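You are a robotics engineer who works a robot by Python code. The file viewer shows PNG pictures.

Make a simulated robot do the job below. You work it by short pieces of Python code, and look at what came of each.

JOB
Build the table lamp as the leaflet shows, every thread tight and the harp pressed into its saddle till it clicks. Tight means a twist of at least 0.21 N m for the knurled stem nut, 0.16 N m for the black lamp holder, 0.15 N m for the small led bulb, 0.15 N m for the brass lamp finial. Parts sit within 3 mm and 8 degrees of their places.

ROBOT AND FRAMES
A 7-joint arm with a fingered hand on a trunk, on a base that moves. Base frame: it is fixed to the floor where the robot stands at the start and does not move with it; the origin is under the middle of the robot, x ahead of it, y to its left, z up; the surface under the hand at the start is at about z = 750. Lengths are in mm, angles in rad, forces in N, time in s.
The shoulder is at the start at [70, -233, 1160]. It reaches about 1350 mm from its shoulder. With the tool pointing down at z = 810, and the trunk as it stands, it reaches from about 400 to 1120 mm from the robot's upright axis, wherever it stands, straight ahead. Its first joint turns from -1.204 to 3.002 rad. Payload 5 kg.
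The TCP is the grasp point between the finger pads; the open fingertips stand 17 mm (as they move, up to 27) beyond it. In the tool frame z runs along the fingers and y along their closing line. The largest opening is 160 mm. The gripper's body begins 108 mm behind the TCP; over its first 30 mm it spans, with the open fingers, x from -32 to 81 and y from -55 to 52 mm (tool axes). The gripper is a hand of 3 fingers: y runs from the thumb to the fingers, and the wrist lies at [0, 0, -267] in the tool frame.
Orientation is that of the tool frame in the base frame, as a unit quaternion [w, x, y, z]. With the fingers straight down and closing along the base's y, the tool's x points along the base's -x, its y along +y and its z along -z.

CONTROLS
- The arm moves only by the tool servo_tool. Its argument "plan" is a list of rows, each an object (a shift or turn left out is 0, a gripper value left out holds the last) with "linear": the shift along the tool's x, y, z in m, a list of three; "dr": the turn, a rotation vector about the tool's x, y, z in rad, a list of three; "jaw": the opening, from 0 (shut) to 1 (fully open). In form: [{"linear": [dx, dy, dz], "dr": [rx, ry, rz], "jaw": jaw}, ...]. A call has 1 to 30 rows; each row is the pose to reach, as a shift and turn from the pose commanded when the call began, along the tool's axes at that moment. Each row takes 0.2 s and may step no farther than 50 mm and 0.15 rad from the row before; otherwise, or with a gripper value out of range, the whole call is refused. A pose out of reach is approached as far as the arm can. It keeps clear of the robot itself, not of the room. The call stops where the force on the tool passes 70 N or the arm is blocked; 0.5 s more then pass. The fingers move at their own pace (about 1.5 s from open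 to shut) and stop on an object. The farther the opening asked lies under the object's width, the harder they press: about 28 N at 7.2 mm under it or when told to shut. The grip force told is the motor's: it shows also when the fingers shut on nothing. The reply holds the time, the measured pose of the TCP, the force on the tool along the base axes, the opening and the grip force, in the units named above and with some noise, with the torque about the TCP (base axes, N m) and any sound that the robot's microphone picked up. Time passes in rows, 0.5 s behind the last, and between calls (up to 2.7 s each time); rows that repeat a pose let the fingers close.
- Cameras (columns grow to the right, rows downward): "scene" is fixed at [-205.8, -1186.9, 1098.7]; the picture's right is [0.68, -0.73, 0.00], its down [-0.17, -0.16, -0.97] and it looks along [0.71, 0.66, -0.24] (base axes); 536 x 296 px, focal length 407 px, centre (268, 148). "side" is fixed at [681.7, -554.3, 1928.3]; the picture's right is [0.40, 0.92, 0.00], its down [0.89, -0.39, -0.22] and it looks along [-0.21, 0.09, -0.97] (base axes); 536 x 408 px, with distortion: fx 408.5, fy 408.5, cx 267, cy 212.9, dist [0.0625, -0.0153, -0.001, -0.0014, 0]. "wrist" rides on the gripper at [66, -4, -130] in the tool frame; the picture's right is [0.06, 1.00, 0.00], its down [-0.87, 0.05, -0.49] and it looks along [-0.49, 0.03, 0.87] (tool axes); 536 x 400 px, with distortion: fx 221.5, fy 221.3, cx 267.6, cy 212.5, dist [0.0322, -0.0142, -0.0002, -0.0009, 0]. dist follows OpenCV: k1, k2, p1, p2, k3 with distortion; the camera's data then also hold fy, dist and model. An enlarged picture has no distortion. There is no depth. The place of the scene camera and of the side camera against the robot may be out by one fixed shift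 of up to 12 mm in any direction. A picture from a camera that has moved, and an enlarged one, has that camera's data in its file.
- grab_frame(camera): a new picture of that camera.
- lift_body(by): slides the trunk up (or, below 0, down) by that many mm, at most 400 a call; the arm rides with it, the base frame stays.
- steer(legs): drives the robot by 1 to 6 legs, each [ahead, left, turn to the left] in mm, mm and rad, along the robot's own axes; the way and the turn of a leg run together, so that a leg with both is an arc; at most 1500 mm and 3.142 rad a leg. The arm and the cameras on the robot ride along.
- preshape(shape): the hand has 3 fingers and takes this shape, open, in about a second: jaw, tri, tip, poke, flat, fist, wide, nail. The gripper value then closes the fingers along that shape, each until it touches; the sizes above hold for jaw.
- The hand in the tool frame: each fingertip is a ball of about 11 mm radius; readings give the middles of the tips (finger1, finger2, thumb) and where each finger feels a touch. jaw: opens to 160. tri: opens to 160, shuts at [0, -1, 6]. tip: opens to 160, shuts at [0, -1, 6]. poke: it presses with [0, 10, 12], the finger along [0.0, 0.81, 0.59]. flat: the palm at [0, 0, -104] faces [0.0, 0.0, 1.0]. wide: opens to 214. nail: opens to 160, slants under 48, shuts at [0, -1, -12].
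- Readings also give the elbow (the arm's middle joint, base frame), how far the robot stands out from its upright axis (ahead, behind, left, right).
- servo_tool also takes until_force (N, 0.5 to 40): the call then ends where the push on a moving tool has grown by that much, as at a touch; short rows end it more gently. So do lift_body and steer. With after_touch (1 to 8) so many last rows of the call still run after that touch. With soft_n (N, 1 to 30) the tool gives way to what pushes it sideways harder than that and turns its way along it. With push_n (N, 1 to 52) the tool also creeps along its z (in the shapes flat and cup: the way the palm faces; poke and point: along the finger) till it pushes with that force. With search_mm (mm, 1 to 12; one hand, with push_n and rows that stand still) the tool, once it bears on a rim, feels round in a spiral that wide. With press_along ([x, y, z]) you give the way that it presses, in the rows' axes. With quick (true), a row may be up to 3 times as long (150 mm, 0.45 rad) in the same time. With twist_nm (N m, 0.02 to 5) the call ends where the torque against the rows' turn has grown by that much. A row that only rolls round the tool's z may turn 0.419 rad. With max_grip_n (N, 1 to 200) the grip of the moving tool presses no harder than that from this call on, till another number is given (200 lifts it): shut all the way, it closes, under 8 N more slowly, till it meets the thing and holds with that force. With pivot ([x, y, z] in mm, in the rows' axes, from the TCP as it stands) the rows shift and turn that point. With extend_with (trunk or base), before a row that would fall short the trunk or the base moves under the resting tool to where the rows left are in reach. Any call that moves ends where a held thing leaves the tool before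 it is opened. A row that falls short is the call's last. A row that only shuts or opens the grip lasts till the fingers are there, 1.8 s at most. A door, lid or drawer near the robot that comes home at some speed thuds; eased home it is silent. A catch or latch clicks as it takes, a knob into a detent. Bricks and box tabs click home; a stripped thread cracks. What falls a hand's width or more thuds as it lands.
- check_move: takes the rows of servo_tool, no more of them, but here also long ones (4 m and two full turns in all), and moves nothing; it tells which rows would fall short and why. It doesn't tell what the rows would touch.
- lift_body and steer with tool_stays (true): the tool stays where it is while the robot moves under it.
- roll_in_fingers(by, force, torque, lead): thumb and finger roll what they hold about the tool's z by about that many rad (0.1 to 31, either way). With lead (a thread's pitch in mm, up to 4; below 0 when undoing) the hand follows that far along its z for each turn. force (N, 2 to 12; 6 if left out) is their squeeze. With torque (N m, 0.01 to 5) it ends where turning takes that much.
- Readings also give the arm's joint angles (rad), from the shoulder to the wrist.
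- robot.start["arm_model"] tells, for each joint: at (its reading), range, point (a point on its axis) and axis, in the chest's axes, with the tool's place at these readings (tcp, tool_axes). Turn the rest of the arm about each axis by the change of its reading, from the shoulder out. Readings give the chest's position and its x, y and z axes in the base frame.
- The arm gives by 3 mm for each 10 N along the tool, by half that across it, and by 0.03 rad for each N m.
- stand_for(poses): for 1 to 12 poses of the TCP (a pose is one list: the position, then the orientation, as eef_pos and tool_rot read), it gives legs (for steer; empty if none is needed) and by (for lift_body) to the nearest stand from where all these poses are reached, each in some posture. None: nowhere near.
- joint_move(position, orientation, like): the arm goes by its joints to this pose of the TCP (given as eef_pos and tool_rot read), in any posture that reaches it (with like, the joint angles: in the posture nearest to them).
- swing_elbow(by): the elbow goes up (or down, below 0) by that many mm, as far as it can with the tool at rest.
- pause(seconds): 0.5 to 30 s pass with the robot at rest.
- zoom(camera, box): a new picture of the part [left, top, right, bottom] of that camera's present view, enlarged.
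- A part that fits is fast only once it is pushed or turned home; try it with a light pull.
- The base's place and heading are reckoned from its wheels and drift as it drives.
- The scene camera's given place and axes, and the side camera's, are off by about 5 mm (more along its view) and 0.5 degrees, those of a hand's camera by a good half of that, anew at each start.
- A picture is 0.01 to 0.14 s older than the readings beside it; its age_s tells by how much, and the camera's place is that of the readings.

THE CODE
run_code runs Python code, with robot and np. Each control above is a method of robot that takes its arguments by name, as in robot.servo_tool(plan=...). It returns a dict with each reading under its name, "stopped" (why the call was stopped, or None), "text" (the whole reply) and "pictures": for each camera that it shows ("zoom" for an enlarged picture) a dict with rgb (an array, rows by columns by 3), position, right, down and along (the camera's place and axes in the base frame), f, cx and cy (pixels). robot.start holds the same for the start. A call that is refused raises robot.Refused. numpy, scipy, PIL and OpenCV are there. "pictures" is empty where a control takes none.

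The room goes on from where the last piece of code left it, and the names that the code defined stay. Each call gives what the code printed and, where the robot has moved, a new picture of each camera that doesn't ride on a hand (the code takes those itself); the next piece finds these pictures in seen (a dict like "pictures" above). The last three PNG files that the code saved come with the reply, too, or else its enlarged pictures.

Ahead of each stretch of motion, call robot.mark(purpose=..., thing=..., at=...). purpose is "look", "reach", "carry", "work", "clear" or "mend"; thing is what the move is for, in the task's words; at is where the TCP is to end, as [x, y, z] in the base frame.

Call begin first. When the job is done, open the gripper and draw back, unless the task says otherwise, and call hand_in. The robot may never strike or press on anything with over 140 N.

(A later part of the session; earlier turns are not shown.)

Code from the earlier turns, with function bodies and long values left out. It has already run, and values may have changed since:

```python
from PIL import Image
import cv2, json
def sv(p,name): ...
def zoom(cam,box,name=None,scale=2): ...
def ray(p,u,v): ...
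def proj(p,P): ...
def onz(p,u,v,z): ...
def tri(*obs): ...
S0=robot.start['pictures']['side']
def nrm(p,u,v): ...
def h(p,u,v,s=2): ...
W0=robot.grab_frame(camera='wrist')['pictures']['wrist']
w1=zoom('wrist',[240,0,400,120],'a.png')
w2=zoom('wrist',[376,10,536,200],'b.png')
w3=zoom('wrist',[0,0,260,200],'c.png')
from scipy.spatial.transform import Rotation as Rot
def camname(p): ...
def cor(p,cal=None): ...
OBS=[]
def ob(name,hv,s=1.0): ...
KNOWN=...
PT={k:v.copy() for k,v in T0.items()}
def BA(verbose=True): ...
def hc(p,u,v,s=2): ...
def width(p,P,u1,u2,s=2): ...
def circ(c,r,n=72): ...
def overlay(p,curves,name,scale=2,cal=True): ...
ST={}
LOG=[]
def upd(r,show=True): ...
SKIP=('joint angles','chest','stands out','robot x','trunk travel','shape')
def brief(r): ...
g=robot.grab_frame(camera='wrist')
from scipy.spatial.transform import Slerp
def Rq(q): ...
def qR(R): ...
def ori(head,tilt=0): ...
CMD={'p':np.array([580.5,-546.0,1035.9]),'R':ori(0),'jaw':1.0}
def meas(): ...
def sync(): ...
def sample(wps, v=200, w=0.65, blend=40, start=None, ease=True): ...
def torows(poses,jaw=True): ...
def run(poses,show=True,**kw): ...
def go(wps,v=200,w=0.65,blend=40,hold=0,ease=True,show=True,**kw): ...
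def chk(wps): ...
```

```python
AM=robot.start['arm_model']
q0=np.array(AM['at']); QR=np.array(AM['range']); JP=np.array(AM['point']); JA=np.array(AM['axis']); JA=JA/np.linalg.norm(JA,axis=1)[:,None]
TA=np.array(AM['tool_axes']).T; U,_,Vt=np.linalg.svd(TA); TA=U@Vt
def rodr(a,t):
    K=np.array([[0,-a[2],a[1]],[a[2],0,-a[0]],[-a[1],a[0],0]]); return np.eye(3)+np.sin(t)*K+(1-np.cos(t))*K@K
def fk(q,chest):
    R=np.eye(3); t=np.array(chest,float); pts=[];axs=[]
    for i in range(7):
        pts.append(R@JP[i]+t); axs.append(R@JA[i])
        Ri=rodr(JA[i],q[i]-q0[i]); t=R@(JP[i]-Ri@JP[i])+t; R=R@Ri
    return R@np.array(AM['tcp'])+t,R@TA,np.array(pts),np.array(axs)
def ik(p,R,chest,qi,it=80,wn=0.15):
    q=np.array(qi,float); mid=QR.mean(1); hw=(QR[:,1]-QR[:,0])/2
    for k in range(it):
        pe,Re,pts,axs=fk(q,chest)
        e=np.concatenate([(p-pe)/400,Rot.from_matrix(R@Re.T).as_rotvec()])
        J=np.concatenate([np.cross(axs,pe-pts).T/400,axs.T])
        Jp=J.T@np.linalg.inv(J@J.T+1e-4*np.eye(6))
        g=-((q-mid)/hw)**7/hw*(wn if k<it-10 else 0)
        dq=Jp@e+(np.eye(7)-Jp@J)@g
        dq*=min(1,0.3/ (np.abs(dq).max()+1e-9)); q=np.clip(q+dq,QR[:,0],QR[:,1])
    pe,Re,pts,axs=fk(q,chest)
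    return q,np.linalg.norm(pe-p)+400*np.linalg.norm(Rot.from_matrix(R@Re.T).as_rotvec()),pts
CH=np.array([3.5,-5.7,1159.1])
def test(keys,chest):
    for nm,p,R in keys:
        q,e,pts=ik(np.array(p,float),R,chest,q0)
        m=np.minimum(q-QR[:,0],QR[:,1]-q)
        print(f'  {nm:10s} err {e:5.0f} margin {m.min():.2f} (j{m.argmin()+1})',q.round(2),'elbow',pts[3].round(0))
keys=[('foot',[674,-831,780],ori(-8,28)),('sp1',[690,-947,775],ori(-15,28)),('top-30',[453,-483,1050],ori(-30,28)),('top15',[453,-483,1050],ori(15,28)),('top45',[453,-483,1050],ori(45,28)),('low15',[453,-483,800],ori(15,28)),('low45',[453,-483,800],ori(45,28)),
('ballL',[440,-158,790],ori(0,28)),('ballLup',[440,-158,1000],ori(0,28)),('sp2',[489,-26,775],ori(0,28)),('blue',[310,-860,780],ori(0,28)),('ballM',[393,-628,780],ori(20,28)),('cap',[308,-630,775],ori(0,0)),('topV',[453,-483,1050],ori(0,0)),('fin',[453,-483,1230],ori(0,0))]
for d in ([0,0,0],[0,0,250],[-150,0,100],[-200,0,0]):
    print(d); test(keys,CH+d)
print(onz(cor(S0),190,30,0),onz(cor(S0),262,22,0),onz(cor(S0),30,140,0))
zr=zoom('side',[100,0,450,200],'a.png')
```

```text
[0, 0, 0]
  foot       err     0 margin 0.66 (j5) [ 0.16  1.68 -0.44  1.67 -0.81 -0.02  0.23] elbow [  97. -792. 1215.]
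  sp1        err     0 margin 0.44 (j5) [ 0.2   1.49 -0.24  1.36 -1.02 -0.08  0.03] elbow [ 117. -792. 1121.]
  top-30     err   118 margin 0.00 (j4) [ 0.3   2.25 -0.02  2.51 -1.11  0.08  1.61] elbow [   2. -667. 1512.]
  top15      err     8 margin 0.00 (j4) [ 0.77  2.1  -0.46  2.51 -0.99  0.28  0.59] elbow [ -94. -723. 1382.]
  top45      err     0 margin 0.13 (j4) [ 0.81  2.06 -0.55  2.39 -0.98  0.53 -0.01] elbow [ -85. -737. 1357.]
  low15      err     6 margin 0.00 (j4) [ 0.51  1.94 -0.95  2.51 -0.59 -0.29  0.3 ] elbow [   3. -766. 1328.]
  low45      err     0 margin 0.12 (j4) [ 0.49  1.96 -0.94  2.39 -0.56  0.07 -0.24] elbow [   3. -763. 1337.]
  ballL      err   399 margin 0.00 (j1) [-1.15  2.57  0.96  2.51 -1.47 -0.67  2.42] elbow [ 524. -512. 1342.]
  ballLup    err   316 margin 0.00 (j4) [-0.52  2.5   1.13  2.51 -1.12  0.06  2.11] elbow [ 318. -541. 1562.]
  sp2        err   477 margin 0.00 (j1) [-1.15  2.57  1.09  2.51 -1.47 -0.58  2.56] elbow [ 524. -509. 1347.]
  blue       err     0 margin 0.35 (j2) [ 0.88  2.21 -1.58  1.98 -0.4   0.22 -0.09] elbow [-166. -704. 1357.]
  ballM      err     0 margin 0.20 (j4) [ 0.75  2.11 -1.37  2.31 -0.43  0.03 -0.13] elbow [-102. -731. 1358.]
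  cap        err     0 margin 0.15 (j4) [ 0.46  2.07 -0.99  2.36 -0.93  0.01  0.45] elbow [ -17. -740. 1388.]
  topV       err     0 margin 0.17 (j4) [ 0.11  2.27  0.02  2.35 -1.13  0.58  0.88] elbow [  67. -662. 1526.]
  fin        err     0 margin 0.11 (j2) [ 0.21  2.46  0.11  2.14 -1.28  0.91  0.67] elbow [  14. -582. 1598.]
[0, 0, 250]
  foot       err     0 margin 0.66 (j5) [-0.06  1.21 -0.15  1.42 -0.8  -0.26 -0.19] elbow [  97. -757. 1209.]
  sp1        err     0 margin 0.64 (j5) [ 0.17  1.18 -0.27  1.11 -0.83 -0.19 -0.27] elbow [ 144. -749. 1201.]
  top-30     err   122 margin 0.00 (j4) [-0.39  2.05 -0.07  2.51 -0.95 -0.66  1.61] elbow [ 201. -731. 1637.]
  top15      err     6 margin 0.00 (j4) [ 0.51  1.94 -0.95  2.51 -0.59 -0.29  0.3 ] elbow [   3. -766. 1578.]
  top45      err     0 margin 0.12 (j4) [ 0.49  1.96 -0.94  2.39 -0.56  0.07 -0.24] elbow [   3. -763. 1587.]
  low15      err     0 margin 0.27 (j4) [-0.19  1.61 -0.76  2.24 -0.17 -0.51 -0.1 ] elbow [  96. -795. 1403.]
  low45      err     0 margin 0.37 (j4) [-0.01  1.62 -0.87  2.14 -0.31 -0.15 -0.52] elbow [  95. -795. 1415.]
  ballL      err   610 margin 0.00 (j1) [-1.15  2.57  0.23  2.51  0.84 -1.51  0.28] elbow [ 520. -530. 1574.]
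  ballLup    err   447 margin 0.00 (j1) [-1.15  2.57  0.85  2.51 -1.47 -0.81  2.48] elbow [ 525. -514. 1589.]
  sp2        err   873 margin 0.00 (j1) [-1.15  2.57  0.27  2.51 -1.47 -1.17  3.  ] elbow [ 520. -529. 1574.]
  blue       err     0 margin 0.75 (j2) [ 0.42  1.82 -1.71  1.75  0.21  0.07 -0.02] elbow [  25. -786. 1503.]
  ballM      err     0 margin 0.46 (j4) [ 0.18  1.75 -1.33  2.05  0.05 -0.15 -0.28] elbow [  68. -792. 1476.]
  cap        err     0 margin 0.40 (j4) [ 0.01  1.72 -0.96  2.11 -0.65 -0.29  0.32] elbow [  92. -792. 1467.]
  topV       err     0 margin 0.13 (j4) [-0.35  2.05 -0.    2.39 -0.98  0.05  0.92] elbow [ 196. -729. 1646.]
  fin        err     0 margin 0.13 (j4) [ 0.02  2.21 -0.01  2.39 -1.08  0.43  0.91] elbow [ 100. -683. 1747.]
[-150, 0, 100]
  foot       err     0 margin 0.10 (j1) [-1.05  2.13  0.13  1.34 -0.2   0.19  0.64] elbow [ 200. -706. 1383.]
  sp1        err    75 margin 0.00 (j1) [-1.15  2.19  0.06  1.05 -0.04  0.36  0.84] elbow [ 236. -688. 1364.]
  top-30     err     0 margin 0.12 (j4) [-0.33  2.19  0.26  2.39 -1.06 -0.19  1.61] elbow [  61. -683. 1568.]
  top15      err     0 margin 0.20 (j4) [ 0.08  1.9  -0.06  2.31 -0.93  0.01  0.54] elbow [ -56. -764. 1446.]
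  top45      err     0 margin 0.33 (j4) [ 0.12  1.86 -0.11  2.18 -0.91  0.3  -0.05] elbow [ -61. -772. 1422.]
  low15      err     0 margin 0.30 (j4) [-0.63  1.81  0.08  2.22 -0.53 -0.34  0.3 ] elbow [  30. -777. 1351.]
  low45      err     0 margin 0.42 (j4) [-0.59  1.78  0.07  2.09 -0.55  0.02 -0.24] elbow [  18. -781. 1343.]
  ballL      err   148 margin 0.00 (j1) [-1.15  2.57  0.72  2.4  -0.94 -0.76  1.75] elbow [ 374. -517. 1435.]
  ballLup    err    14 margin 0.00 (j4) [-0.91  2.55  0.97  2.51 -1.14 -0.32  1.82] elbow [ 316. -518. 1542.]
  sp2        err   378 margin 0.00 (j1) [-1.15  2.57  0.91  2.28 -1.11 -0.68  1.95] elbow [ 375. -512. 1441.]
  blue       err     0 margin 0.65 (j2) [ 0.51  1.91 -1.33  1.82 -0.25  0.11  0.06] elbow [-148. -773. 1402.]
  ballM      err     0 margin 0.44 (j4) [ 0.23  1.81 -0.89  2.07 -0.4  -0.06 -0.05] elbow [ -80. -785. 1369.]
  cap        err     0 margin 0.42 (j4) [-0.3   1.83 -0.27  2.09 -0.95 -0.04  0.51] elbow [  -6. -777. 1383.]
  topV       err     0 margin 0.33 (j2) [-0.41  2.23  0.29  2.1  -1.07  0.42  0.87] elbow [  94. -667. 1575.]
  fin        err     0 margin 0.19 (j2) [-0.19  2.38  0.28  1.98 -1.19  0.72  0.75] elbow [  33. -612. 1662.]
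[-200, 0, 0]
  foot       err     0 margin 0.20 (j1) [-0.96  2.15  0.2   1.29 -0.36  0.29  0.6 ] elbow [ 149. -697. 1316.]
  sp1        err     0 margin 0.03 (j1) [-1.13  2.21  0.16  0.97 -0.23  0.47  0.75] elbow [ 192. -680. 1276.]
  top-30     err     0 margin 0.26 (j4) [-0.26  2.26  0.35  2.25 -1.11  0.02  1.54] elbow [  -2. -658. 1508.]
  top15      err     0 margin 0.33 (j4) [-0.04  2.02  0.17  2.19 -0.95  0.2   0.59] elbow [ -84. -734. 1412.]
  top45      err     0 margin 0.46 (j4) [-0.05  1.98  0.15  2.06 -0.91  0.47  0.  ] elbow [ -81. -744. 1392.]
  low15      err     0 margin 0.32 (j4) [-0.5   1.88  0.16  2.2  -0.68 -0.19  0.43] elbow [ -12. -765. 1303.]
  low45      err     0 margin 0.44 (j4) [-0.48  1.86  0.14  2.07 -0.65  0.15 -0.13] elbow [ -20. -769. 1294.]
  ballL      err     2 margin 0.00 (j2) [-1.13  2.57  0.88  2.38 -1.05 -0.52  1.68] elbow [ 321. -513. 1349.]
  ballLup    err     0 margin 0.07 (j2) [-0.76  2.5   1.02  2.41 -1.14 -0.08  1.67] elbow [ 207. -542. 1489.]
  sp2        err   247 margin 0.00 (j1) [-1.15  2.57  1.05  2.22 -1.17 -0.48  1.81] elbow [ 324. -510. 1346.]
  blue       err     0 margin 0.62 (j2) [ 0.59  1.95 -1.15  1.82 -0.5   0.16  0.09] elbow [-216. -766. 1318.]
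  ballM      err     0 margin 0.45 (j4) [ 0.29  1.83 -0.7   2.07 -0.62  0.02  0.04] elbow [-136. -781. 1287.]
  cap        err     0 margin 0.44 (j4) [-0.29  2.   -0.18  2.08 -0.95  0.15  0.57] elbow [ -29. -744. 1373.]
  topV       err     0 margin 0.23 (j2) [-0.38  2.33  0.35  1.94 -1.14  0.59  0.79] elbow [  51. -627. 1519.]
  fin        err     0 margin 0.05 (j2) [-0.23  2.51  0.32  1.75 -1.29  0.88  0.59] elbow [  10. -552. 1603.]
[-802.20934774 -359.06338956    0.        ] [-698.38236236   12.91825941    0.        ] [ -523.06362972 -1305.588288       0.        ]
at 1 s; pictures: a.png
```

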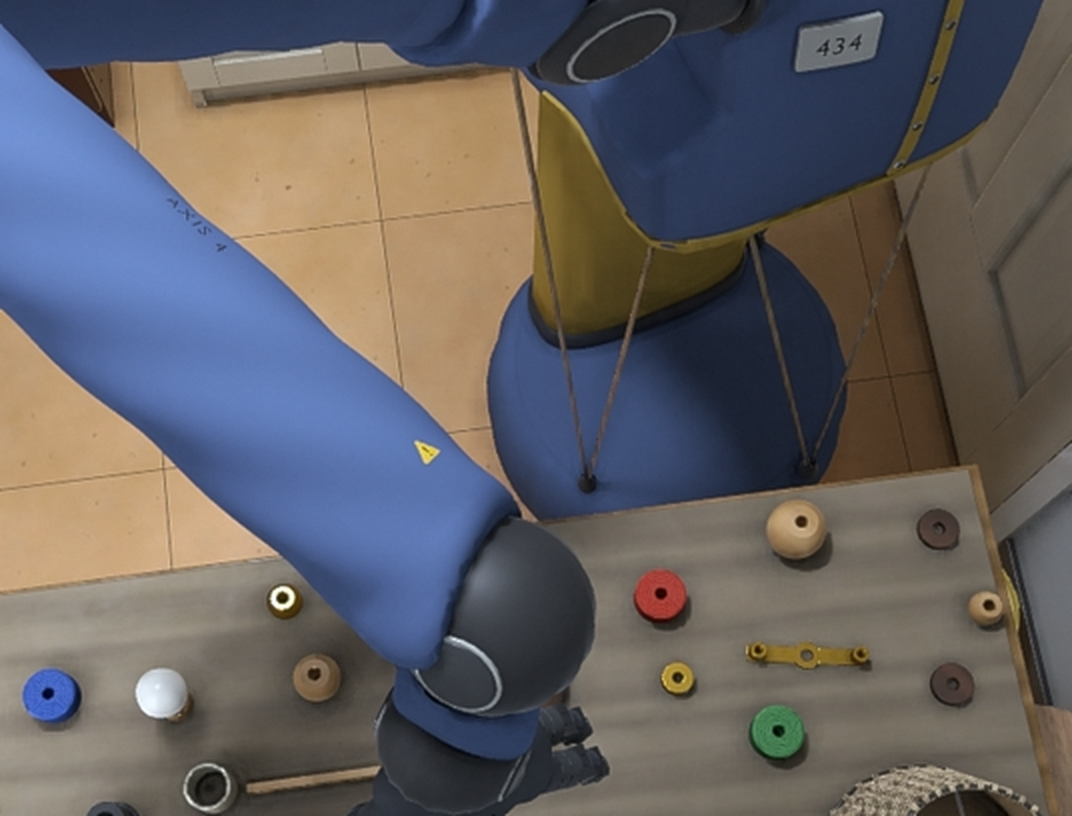

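```python
import time
def tostand(p,R,st):
    Rz=Rot.from_euler('z',st[2],degrees=True).as_matrix()
    return Rz.T@(np.array(p,float)-[st[0],st[1],0]),Rz.T@R
QN=np.array([0.1,1.9,-0.3,2.0,-0.8,0,0.3])
def marg(p,R,st,qi=QN,it=40):
    pp,RR=tostand(p,R,st)
    q,e,pts=ik(pp,RR,CH+[0,0,st[3]],qi,it=it)
    m=np.minimum(q-QR[:,0],QR[:,1]-q)
    return (m.min() if e<3 else -e/400),q,m.argmin()+1
KEYS=[('foot',[674,-831,780],[(-8,28)]),('sp1',[690,-947,775],[(-15,28)]),('top',[453,-483,1050],[(0,28)]),('low',[453,-483,800],[(0,28)]),
('ballL',[440,-158,790],[(30,28)]),('sp2',[489,-26,775],[(45,28)]),('sp3',[630,-85,775],[(0,0)]),('ballS',[578,-25,775],[(20,0)]),('blue',[310,-860,780],[(-30,28)]),('ballM',[393,-628,780],[(0,28)]),('cap',[308,-630,775],[(0,0)]),('topV',[453,-483,1050],[(0,0)]),('fin',[453,-483,1230],[(0,0)]),('shade',[740,-140,900],[(0,0)])]
t0=time.time(); out=[]
for x in(-100,-200,-300):
  for y in(0,-120):
    for th in(10,25,40):
      for dz in(0,):
        st=(x,y,th,dz); ms=[max(marg(p,ori(*o),st)[0] for o in os) for nm,p,os in KEYS]
        out.append((min(ms),st,ms))
print(time.time()-t0)
print([k[0] for k in KEYS])
for m,st,ms in sorted(out,key=lambda a:-a[0])[:12]: print(st,np.round(ms,2))
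print('door',onz(*hc(zr,895,130),0).round(0),onz(*hc(zr,950,420),0).round(0),'cab',onz(*hc(zr,200,105),0).round(0),onz(*hc(zr,510,68),0).round(0))
```

```text
3.745896100997925
['foot', 'sp1', 'top', 'low', 'ballL', 'sp2', 'sp3', 'ballS', 'blue', 'ballM', 'cap', 'topV', 'fin', 'shade']
(-300, 0, 25, 0) [0.75 0.29 0.35 0.34 0.18 0.31 0.13 0.12 0.34 0.4  0.43 0.28 0.07 0.1 ]
(-300, -120, 40, 0) [0.56 0.65 0.2  0.19 0.09 0.28 0.26 0.23 0.16 0.22 0.25 0.21 0.03 0.27]
(-300, 0, 40, 0) [0.62 0.67 0.12 0.27 0.1  0.24 0.42 0.4  0.18 0.2  0.24 0.17 0.   0.38]
(-300, -120, 25, 0) [ 0.75  0.64  0.24  0.23  0.18  0.15  0.02 -0.02  0.32  0.28  0.35  0.29
  0.08 -0.03]
(-200, -120, 25, 0) [ 0.64  0.69  0.04  0.04 -0.04  0.14  0.08  0.02  0.21  0.13  0.18  0.28
  0.08  0.08]
(-200, 0, 25, 0) [ 0.66  0.78  0.18  0.17 -0.07  0.13  0.22  0.17  0.23  0.28  0.31  0.24
  0.05  0.2 ]
(-200, 0, 10, 0) [ 0.32  0.28  0.23  0.22  0.07  0.1  -0.08 -0.2   0.43  0.33  0.4   0.29
  0.09 -0.1 ]
(-200, 0, 40, 0) [ 0.47  0.59  0.02  0.15 -0.25  0.04  0.48  0.42  0.13  0.13  0.14  0.08
 -0.08  0.4 ]
(-200, -120, 40, 0) [ 0.42  0.49  0.02  0.02 -0.29  0.08  0.34  0.28  0.12  0.13  0.14  0.14
  0.    0.34]
(-100, 0, 10, 0) [ 0.79  0.65  0.05  0.05 -0.35  0.05  0.01 -0.08  0.31  0.2   0.25  0.29
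  0.09  0.03]
(-300, 0, 10, 0) [ 0.15 -0.3   0.42  0.42  0.25  0.07 -0.36 -0.41  0.56  0.49  0.49  0.26
  0.05 -0.51]
(-100, -120, 10, 0) [ 0.74  0.71 -0.2  -0.21 -0.23 -0.29 -0.36 -0.54  0.23  0.02  0.06  0.19
  0.12 -0.17]
door [-316.  601.    0.] [200. 437.   0.] cab [-836. -489.   -0.] [-692.   36.    0.]
at 1 s; pictures: none, as the robot has not moved
```

```python
KEYS=[('foot',[674,-831,780],[(-8,28)]),('sp1',[690,-947,775],[(-15,28)]),('top',[453,-483,1050],[(15,28)]),('low',[453,-483,800],[(15,28)]),
('ballL',[440,-158,790],[(30,28),(55,28)]),('sp2',[489,-26,775],[(45,28),(65,28)]),('sp3',[630,-85,775],[(20,0),(45,28)]),('ballS',[578,-25,775],[(20,0)]),('blue',[310,-860,780],[(-15,28)]),('ballM',[393,-628,780],[(15,28)]),('cap',[308,-630,775],[(0,0)]),('topV',[453,-483,1050],[(0,0)]),('fin',[453,-483,1230],[(0,0)]),('shade',[740,-140,900],[(0,0)]),('shadeup',[453,-483,1350],[(0,0)])]
out=[]
for x in(-220,-260,-300):
  for y in(-50,20,90):
    for th in(18,25,32):
      for dz in(-80,0,80,160):
        st=(x,y,th,dz); ms=[max(marg(p,ori(*o),st)[0] for o in os) for nm,p,os in KEYS]
        out.append((min(ms[:12]+ms[13:14]),st,ms))
print([k[0] for k in KEYS])
np.set_printoptions(linewidth=200,suppress=True)
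for m,st,ms in sorted(out,key=lambda a:-a[0])[:14]: print(st,np.round(ms,2))
for st in [(-270,20,25,0),(-270,20,25,200),(-270,20,25,350)]:
    print(st)
    for nm,p,os in KEYS:
        m,q,j=marg(p,ori(*os[-1]),st,it=80); print('  ',nm,round(m,2),j,q.round(2))
```

```text
['foot', 'sp1', 'top', 'low', 'ballL', 'sp2', 'sp3', 'ballS', 'blue', 'ballM', 'cap', 'topV', 'fin', 'shade', 'shadeup']
(-300, 20, 32, 0) [ 0.74  0.53  0.22  0.37  0.23  0.35  0.5   0.26  0.26  0.3   0.33  0.24  0.05  0.25 -0.17]
(-300, -50, 32, 0) [ 0.69  0.82  0.26  0.31  0.21  0.36  0.37  0.18  0.24  0.31  0.34  0.25  0.06  0.18 -0.16]
(-260, 90, 25, -80) [ 0.76  0.36  0.24  0.33  0.19  0.29  0.53  0.25  0.25  0.26  0.29  0.17 -0.03  0.18 -0.58]
(-260, 20, 25, 0) [ 0.78  0.44  0.29  0.34  0.19  0.31  0.35  0.16  0.3   0.35  0.38  0.26  0.06  0.16 -0.15]
(-300, 20, 32, -80) [ 0.66  0.58  0.21  0.29  0.2   0.32  0.57  0.27  0.16  0.2   0.24  0.16 -0.03  0.2  -0.58]
(-260, 20, 32, 80) [ 0.76  0.68  0.18  0.39  0.21  0.35  0.37  0.16  0.35  0.39  0.4   0.29  0.11  0.29 -0.01]
(-260, 20, 32, 0) [ 0.67  0.75  0.17  0.32  0.15  0.27  0.5   0.29  0.22  0.26  0.29  0.21  0.03  0.29 -0.22]
(-220, 90, 25, 0) [ 0.76  0.57  0.21  0.36  0.15  0.25  0.47  0.27  0.3   0.31  0.33  0.23  0.04  0.26 -0.18]
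(-220, 90, 25, 80) [0.85 0.31 0.22 0.43 0.21 0.31 0.33 0.15 0.42 0.44 0.45 0.31 0.13 0.27 0.  ]
(-260, 90, 32, 0) [ 0.73  0.36  0.14  0.3   0.2   0.28  0.53  0.39  0.26  0.27  0.3   0.2   0.02  0.34 -0.2 ]
(-220, 90, 18, 0) [ 0.62  0.16  0.32  0.39  0.18  0.28  0.33  0.15  0.39  0.41  0.43  0.27  0.07  0.13 -0.14]
(-300, 20, 32, 80) [0.83 0.34 0.23 0.45 0.29 0.41 0.31 0.13 0.39 0.43 0.44 0.32 0.14 0.22 0.  ]
(-260, 20, 25, -80) [ 0.7   0.68  0.27  0.32  0.15  0.28  0.49  0.18  0.2   0.25  0.29  0.18 -0.02  0.13 -0.56]
(-260, -50, 32, 0) [ 0.63  0.73  0.22  0.25  0.13  0.28  0.41  0.2   0.2   0.26  0.29  0.23  0.04  0.22 -0.2 ]
(-270, 20, 25, 0)
   foot 0.8 2 [ 0.31  1.77 -0.89  1.14 -0.61  0.3   0.3 ]
   sp1 0.4 5 [ 0.68  1.45 -0.61  0.47 -1.07  0.06 -0.35]
   top 0.35 2 [ 0.86  2.22 -0.83  2.13 -0.97  0.25  0.43]
   low 0.36 4 [ 0.55  2.11 -1.19  2.15 -0.41 -0.07  0.36]
   ballL 0.21 4 [ 0.12  1.72 -0.39  2.31 -0.79 -0.13  0.11]
   sp2 0.33 4 [-0.76  2.11  0.28  2.18 -0.43 -0.07  0.19]
   sp3 0.35 1 [-0.8   2.14  0.29  1.95 -0.43 -0.04  0.42]
   ballS 0.16 1 [-0.99  2.4   0.57  1.81 -0.91  0.28  1.04]
   blue 0.32 2 [ 0.64  2.25 -1.74  1.77 -0.09  0.16  0.49]
   ballM 0.36 2 [ 0.59  2.2  -1.49  2.01 -0.19  0.12  0.17]
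   cap 0.4 2 [ 0.47  2.17 -1.24  2.   -0.76  0.23  0.48]
   topV 0.26 2 [ 0.21  2.3  -0.48  1.91 -1.12  0.61  0.66]
   fin 0.07 2 [ 0.16  2.5  -0.38  1.72 -1.28  0.89  0.45]
   shade 0.15 2 [-0.91  2.42  0.48  1.39 -1.04  0.58  0.99]
   shadeup -0.14 2 [ 0.07  2.57 -0.35  1.49 -1.47  1.06  0.16]
(-270, 20, 25, 200)
   foot 0.91 4 [ 0.31  1.51 -1.    0.94 -0.46  0.26  0.24]
   sp1 0.31 4 [ 0.82  1.29 -1.72  0.34 -0.35  0.61  0.39]
   top 0.34 4 [ 0.64  2.15 -1.15  2.17 -0.52 -0.02  0.38]
   low 0.52 4 [ 0.27  1.84 -1.26  1.99 -0.1  -0.23  0.25]
   ballL 0.4 4 [ 0.05  1.44 -0.59  2.12 -0.65 -0.33 -0.2 ]
   sp2 0.46 5 [ 0.34  1.09 -0.62  1.96 -1.01 -0.39 -0.32]
   sp3 -0.12 1 [-1.15  2.35  0.16  1.78  0.01 -0.15  0.47]
   ballS -0.24 1 [-1.15  2.57  0.34  1.69 -0.5   0.19  1.14]
   blue 0.66 3 [ 0.42  1.9  -1.9   1.59  0.3   0.01  0.62]
   ballM 0.67 2 [ 0.33  1.89 -1.58  1.84  0.15 -0.02  0.16]
   cap 0.66 4 [ 0.24  1.89 -1.31  1.86 -0.49  0.07  0.5 ]
   topV 0.47 2 [ 0.12  2.09 -0.6   1.96 -0.96  0.32  0.74]
   fin 0.28 2 [ 0.2   2.28 -0.49  1.92 -1.1   0.58  0.67]
   shade 0.0 1 [-1.15  2.44  0.41  1.36 -0.74  0.48  1.12]
   shadeup 0.16 2 [ 0.2   2.41 -0.41  1.82 -1.21  0.76  0.57]
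(-270, 20, 25, 350)
   foot 0.53 4 [ 0.39  1.23 -1.06  0.57 -0.42  0.32  0.09]
   sp1 -0.16 4 [ 0.49  1.04 -1.77  0.03  0.03  0.71  0.78]
   top 0.42 4 [ 0.4   1.99 -1.25  2.09 -0.22 -0.17  0.31]
   low 0.73 4 [ 0.12  1.6  -1.22  1.78  0.01 -0.26  0.16]
   ballL 0.62 4 [-0.01  1.22 -0.64  1.89 -0.53 -0.36 -0.45]
   sp2 0.61 5 [ 0.16  0.91 -0.54  1.74 -0.86 -0.44 -0.64]
   sp3 -0.97 1 [-1.15  2.52  0.04  1.66  0.29 -0.24  0.56]
   ballS -0.94 1 [-1.15  2.57  0.28  1.59 -0.32  0.12  1.18]
   blue 0.75 3 [ 0.15  1.61 -1.81  1.36  0.46 -0.07  0.75]
   ballM 0.9 4 [ 0.17  1.64 -1.53  1.62  0.27 -0.06  0.16]
   cap 0.86 4 [ 0.12  1.65 -1.28  1.65 -0.41  0.01  0.46]
   topV 0.56 5 [ 0.01  1.88 -0.62  1.9  -0.91  0.12  0.7 ]
   fin 0.44 2 [ 0.14  2.13 -0.59  1.97 -0.98  0.36  0.73]
   shade -0.57 1 [-1.15  2.57  0.17  1.3  -0.33  0.48  1.35]
   shadeup 0.31 2 [ 0.2   2.25 -0.51  1.94 -1.07  0.53  0.69]
at 1 s; pictures: none, as the robot has not moved
```

```python
robot.mark(purpose='reach',thing='brass foot plate',at=[580,-546,1036])
r=upd(robot.steer(legs=[[-256,77,0.436]],tool_stays=True),'full')
sync()
W1=robot.grab_frame(camera='wrist')['pictures']['wrist']; sv(W1,'a.png')
```

```text
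clock: 6.7
eef_pos: [577.6, -548.9, 1036.4]
tool_rot: [-0.001, 0.002, 1.0, 0.001]
force: [-0.2, 0.3, 0.1]
wrist_torque: [-0.02, 0.01, 0.01]
finger_gap: 160.1
gripper_force: 0.1
shape: nail
fingertips: [[14.8, 90.6, 5.9], [-15.2, 89.9, 5.7], [-0.1, -92.5, 5.2]]
joint angles: [-0.016, 2.086, -0.173, 1.515, -1.41, 0.52, 0.377]
elbow: [139.4, -588.5, 1433.5]
trunk travel left (down, up): [-550.0, 390.0]
robot x, y, heading: [-260.6, 23.1, 0.428]
stands out: [593.0, 280.0, 280.0, 971.0]
chest position: [-256.4, 17.1, 1157.8]
chest axes: [[0.9099, 0.4148, -0.0022], [-0.4148, 0.9099, 0.0067], [0.0048, -0.0052, 1.0]]
at 7 s; pictures: scene, side, a.png
```

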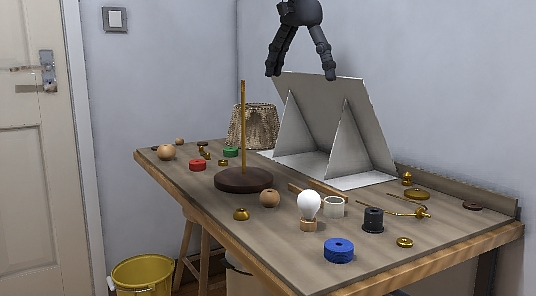

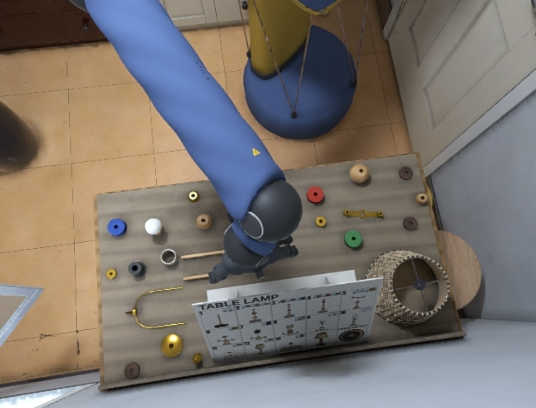

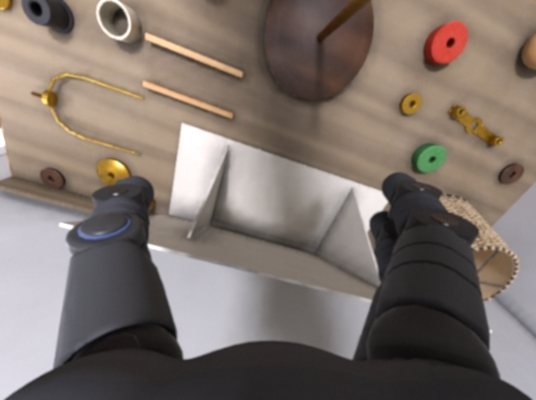

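```python
def avg(ps):
    q=dict(ps[0]); q['rgb']=np.clip(np.mean([p['rgb'] for p in ps],0)+0.5,0,255).astype(np.uint8)
    for k in('position','right','down','along'): q[k]=np.mean([p[k] for p in ps],0)
    return q
def grab(cam='wrist',n=4,name=None,scale=2):
    q=avg([robot.grab_frame(camera=cam)['pictures'][cam] for i in range(n)])
    if name: save(q,name,scale)
    return q
def save(q,name,scale=2):
    Image.fromarray(q['rgb']).resize((int(q['rgb'].shape[1]*scale),int(q['rgb'].shape[0]*scale)),Image.LANCZOS).save(name)
def zm(cam,box,name=None,n=3,scale=2):
    q=avg([robot.zoom(camera=cam,box=[float(b) for b in box])['pictures']['zoom'] for i in range(n)])
    if name: save(q,name,scale)
    return q
ps=[robot.grab_frame(camera='wrist')['pictures']['wrist'] for i in range(8)]
print(np.array([np.r_[p['position'],p['along'],p['right']] for p in ps]))
w1n=zm('wrist',[240,0,400,120]); w2n=zm('wrist',[376,10,536,200]); w3n=zm('wrist',[0,0,260,200])
def match(pa,ua,va,pb,ub,vb,hw=14,sr=10):
    A=cv2.getRectSubPix(pa['rgb'].astype(np.float32),(2*hw+1,2*hw+1),(ua,va)); B=cv2.getRectSubPix(pb['rgb'].astype(np.float32),(2*(hw+sr)+1,)*2,(ub,vb))
    m=cv2.matchTemplate(B,A,cv2.TM_CCOEFF_NORMED); j,i=np.unravel_index(m.argmax(),m.shape)
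    if 0<i<2*sr and 0<j<2*sr:
        di=0.5*(m[j,i-1]-m[j,i+1])/(m[j,i-1]-2*m[j,i]+m[j,i+1]); dj=0.5*(m[j-1,i]-m[j+1,i])/(m[j-1,i]-2*m[j,i]+m[j+1,i])
    else: di=dj=0
    return ub+i-sr+di,vb+j-sr+dj,m.max()
NEW=[];A_=[];B_=[]
for o in OBS:
    for po,pn in((w1,w1n),(w2,w2n),(w3,w3n)):
        if o[1] is po:
            u,v,sc=match(po,o[2],o[3],pn,o[2],o[3]); z=PT[o[0]][2]
            a=onz(cor(po),o[2],o[3],z); b=onz(cor(pn),u,v,z); print(o[0],(b-a).round(1),round(sc,2)); NEW.append((o[0],pn,u,v,1.0)); A_.append(a);B_.append(b)
```

```text
[[ 511.5    -552.8    1164.5       0.4892    0.0306   -0.8716   -0.0584    0.9983    0.0022]
 [ 511.5    -552.8    1164.5       0.4892    0.0306   -0.8716   -0.0584    0.9983    0.0022]
 [ 511.5    -552.8    1164.5       0.4892    0.0306   -0.8716   -0.0584    0.9983    0.0022]
 [ 511.5    -552.8    1164.5       0.4892    0.0306   -0.8716   -0.0584    0.9983    0.0022]
 [ 511.5    -552.8    1164.5       0.4892    0.0306   -0.8716   -0.0584    0.9983    0.0022]
 [ 511.5    -552.8    1164.5       0.4892    0.0306   -0.8716   -0.0584    0.9983    0.0022]
 [ 511.5    -552.8    1164.5       0.4892    0.0306   -0.8716   -0.0584    0.9983    0.0022]
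 [ 511.5    -552.8    1164.5       0.4892    0.0306   -0.8716   -0.0584    0.9983    0.0022]]
red [-4.3  0.3  0. ] 1.0
nut [-4.4  0.1  0. ] 0.99
green [-4.1 -0.3 -0. ] 1.0
sad1 [-3.9 -0.1  0. ] 0.98
sad2 [-3.5 -0.1  0. ] 0.99
sp3 [-3.9 -0.2 -0. ] 0.99
stem0 [-4.8 -0.1  0. ] 0.99
holder [-6.1  0.2  0. ] 0.99
sleeve [-7. -1.  0.] 0.87
harp_tip [-6.3  0.4  0. ] 0.99
harp_l1 [-5.7 -0.1  0. ] 0.92
harp_l2 [-6.1 -1.   0. ] 0.94
sp1 [-6.9  0.1  0. ] 0.98
foot [-5.9 -0.2  0. ] 0.97
lf1 [-5.8 -0.2  0. ] 0.99
at 7 s; pictures: 073_zoom.png, 074_zoom.png, 075_zoom.png
```

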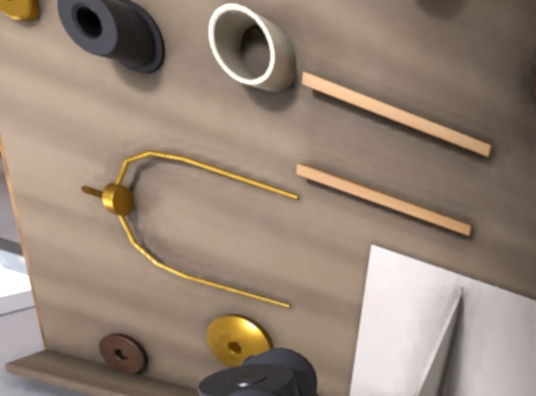

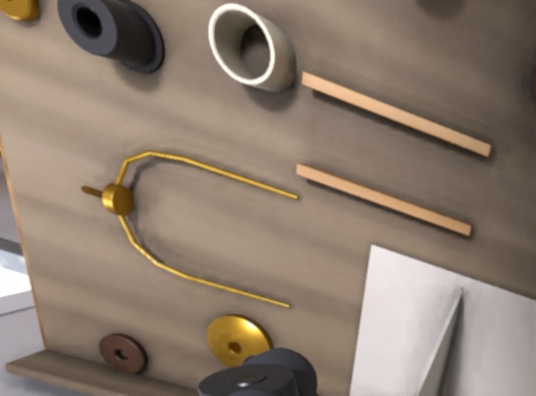

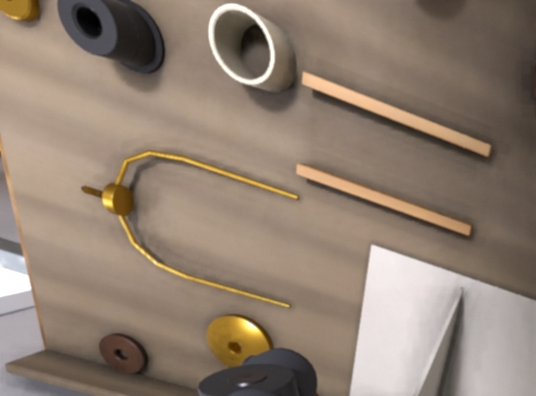

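```python
A_=np.array(A_)[:,:2];B_=np.array(B_)[:,:2]
ca_,cb_=A_.mean(0),B_.mean(0); Hh=(A_-ca_).T@(B_-cb_); th_=np.arctan2(Hh[0,1]-Hh[1,0],Hh[0,0]+Hh[1,1]); Rd=Rot.from_euler('z',th_).as_matrix(); td=np.r_[cb_,0]-Rd@np.r_[ca_,0]
print(np.degrees(th_),td)
for k in KNOWN: KNOWN[k]=(Rd@np.array(KNOWN[k][0])+td,1.0)
for k in PT: PT[k]=Rd@PT[k]+td
OBS[:]=[o for o in OBS if camname(o[1])!='wrist']+[n for n in NEW if n[0]!='sleeve']
print(PT['foot'],PT['stem1'])
robot.mark(purpose='reach',thing='brass foot plate',at=[610,-822,900])
chk([([540,-730,1045],ori(-4,8)),([610,-822,900],ori(-8,20))])
r=go([([540,-730,1045],ori(-4,8),110),([610,-822,900],ori(-8,20),70)],blend=70)
print(ST['joint angles'])
W2=grab(name='a.png')
```

```text
-0.19900318106892828 [-3.31006144  1.77509552  0.        ]
[ 668.08828389 -831.62662483  776.43951327] [ 447.90168136 -483.03416452 1018.82830295]
every row is in reach
fingertips at the last pose, as now bent (base frame): [[609.0, -731.0, 891.0], [637.0, -735.0, 901.0], [598.0, -913.0, 897.0]]
clock: 9.4 | eef_pos: [611.8, -821.5, 899.4] | tool_rot: [0.172, 0.067, 0.983, -0.015] | force: [-0.2, -0.7, 0.1] | wrist_torque: [0.01, 0.01, 0.02] | finger_gap: 71.1 | gripper_force: 0.0 | fingertips: [[14.8, 44.2, 6.0], [-14.7, 44.0, 5.2], [0.0, -44.6, 4.3]] | elbow: [79.8, -666.6, 1326.9] | joints allow a turn about the tool's z of: [2.967, -4.712]
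  err [ 1.8  0.5 -0.6] [-0.35  0.17  0.14]
[0.398, 1.937, -0.831, 1.265, -0.906, 0.367, 0.253]
at 9 s; pictures: scene, side, a.png
```

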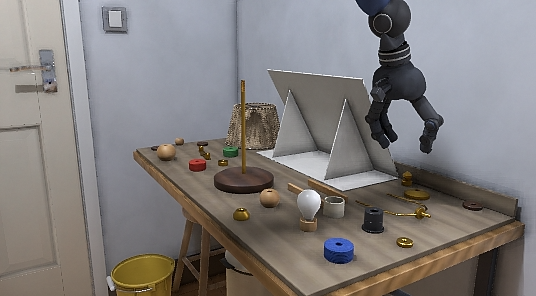

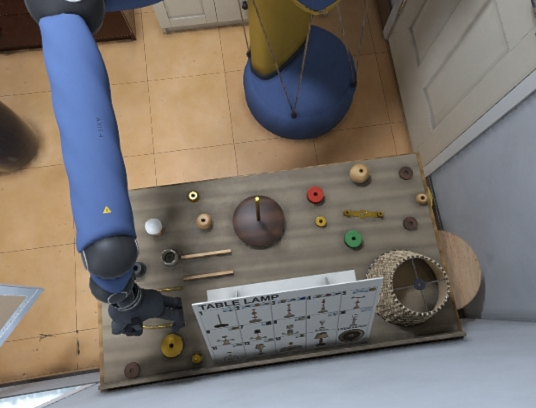

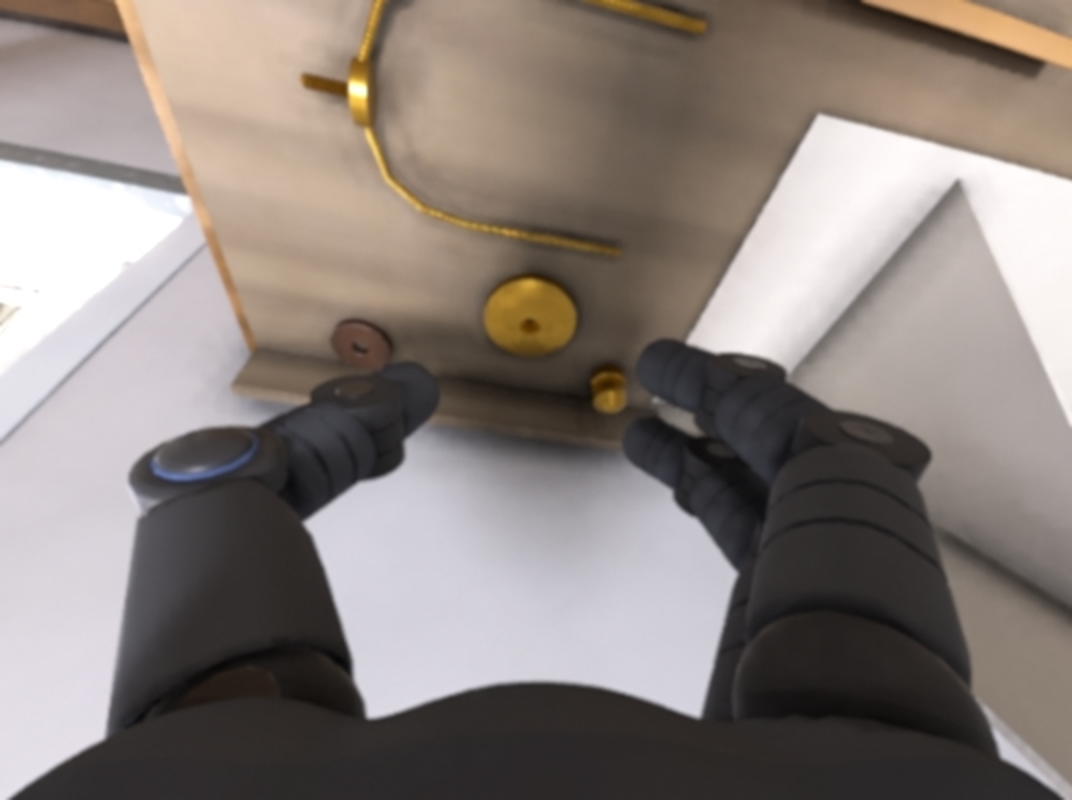

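```python
w4=zm('wrist',[130,0,430,225],'a.png')
ch1=zm('scene',[330,20,490,165],'b.png')
zs1=zm('side',[215,180,305,250],'c.png')
```

```text
at 9 s; pictures: a.png, b.png, c.png
```

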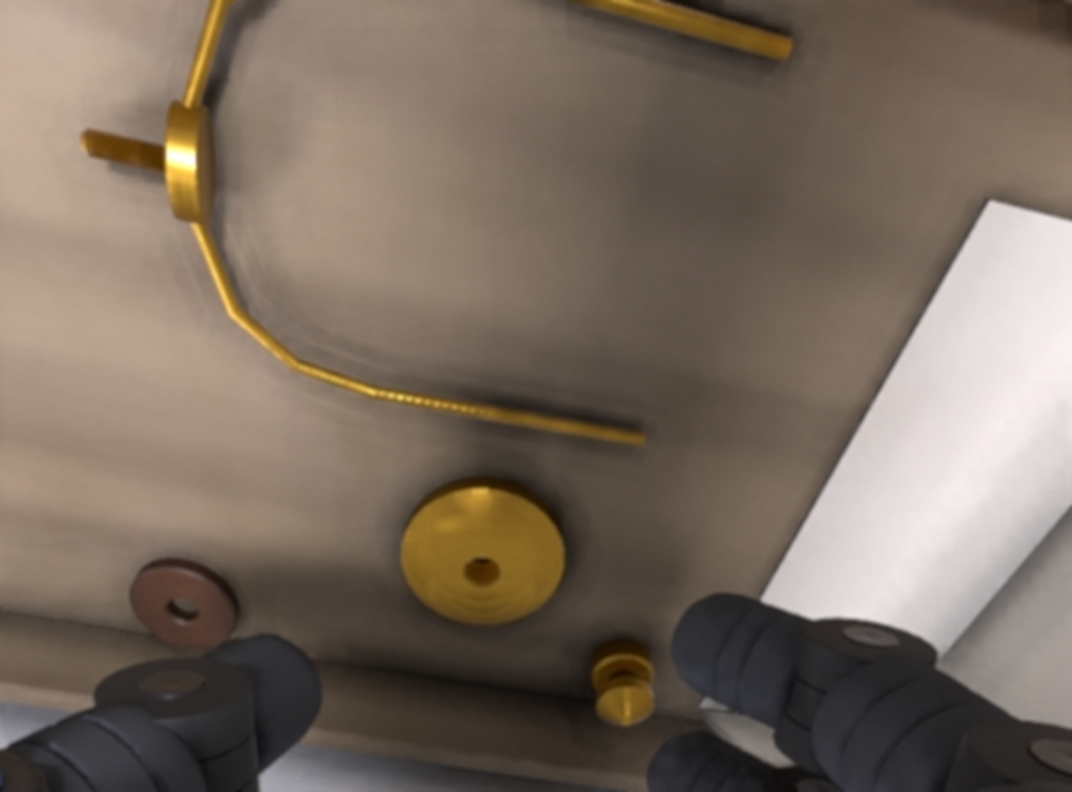

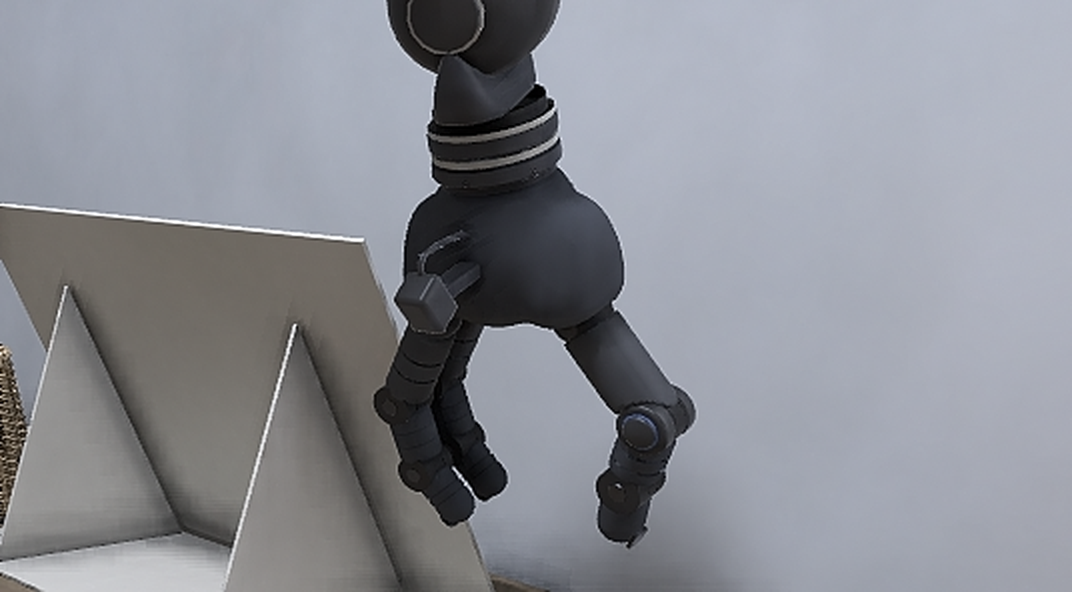

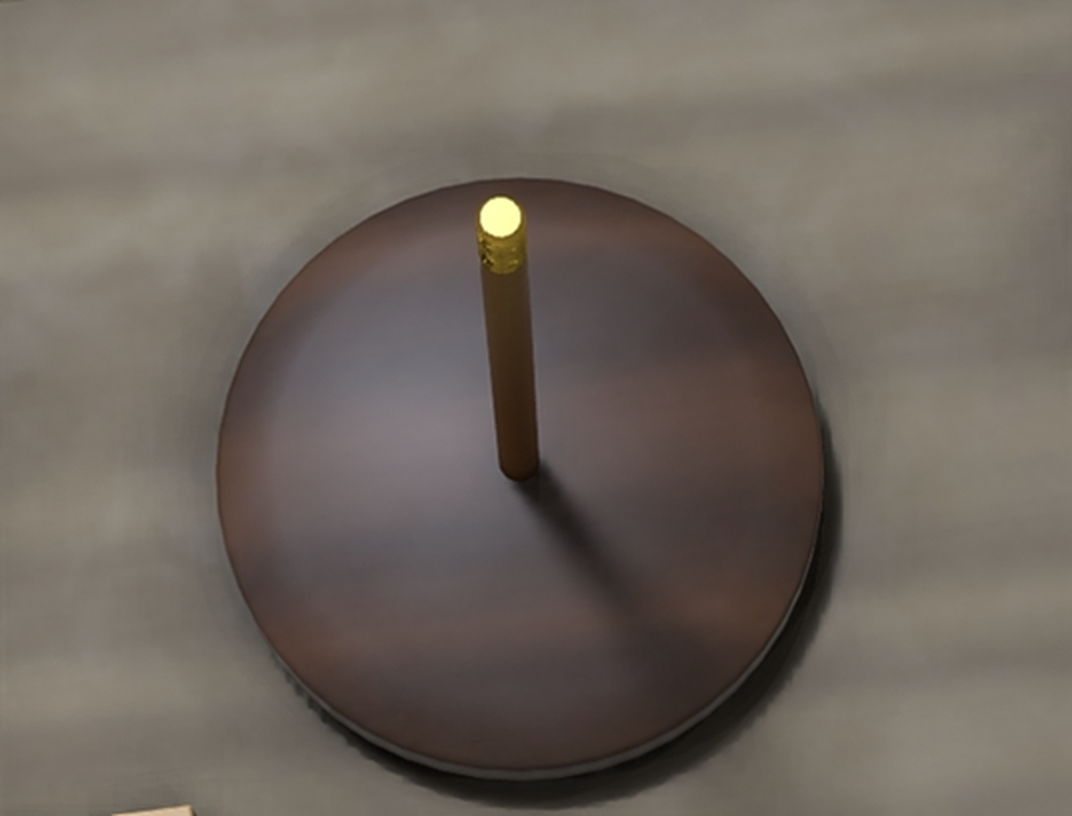

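```python
ch2=zm('scene',[360,110,450,160],'a.png')
zh2=zm('side',[90,270,200,352],'b.png')
w5=zm('wrist',[170,140,370,250],'c.png')
def camtool(p):
    R=np.stack([p['right'],p['down'],p['along']],1); return R,np.array(p['position'])
pm,Rm=meas(); Rc,pc=camtool(W2); print(Rm.T@(pc-pm),(Rm.T@Rc).round(4))
Rc,pc=camtool(W0); print(ori(0).T@(pc-np.array([580.5,-546.0,1035.9])),(ori(0).T@Rc).round(4))
```

```text
[  67.03348774   -4.06546137 -128.52032347] [[ 0.0628 -0.8685 -0.4917]
 [ 0.998   0.0537  0.0325]
 [-0.0019 -0.4929  0.8701]]
[  67.6   -4.3 -129. ] [[ 0.063  -0.8691 -0.4906]
 [ 0.998   0.0546  0.0314]
 [-0.0005 -0.4916  0.8708]]
at 9 s; pictures: a.png, b.png, c.png
```

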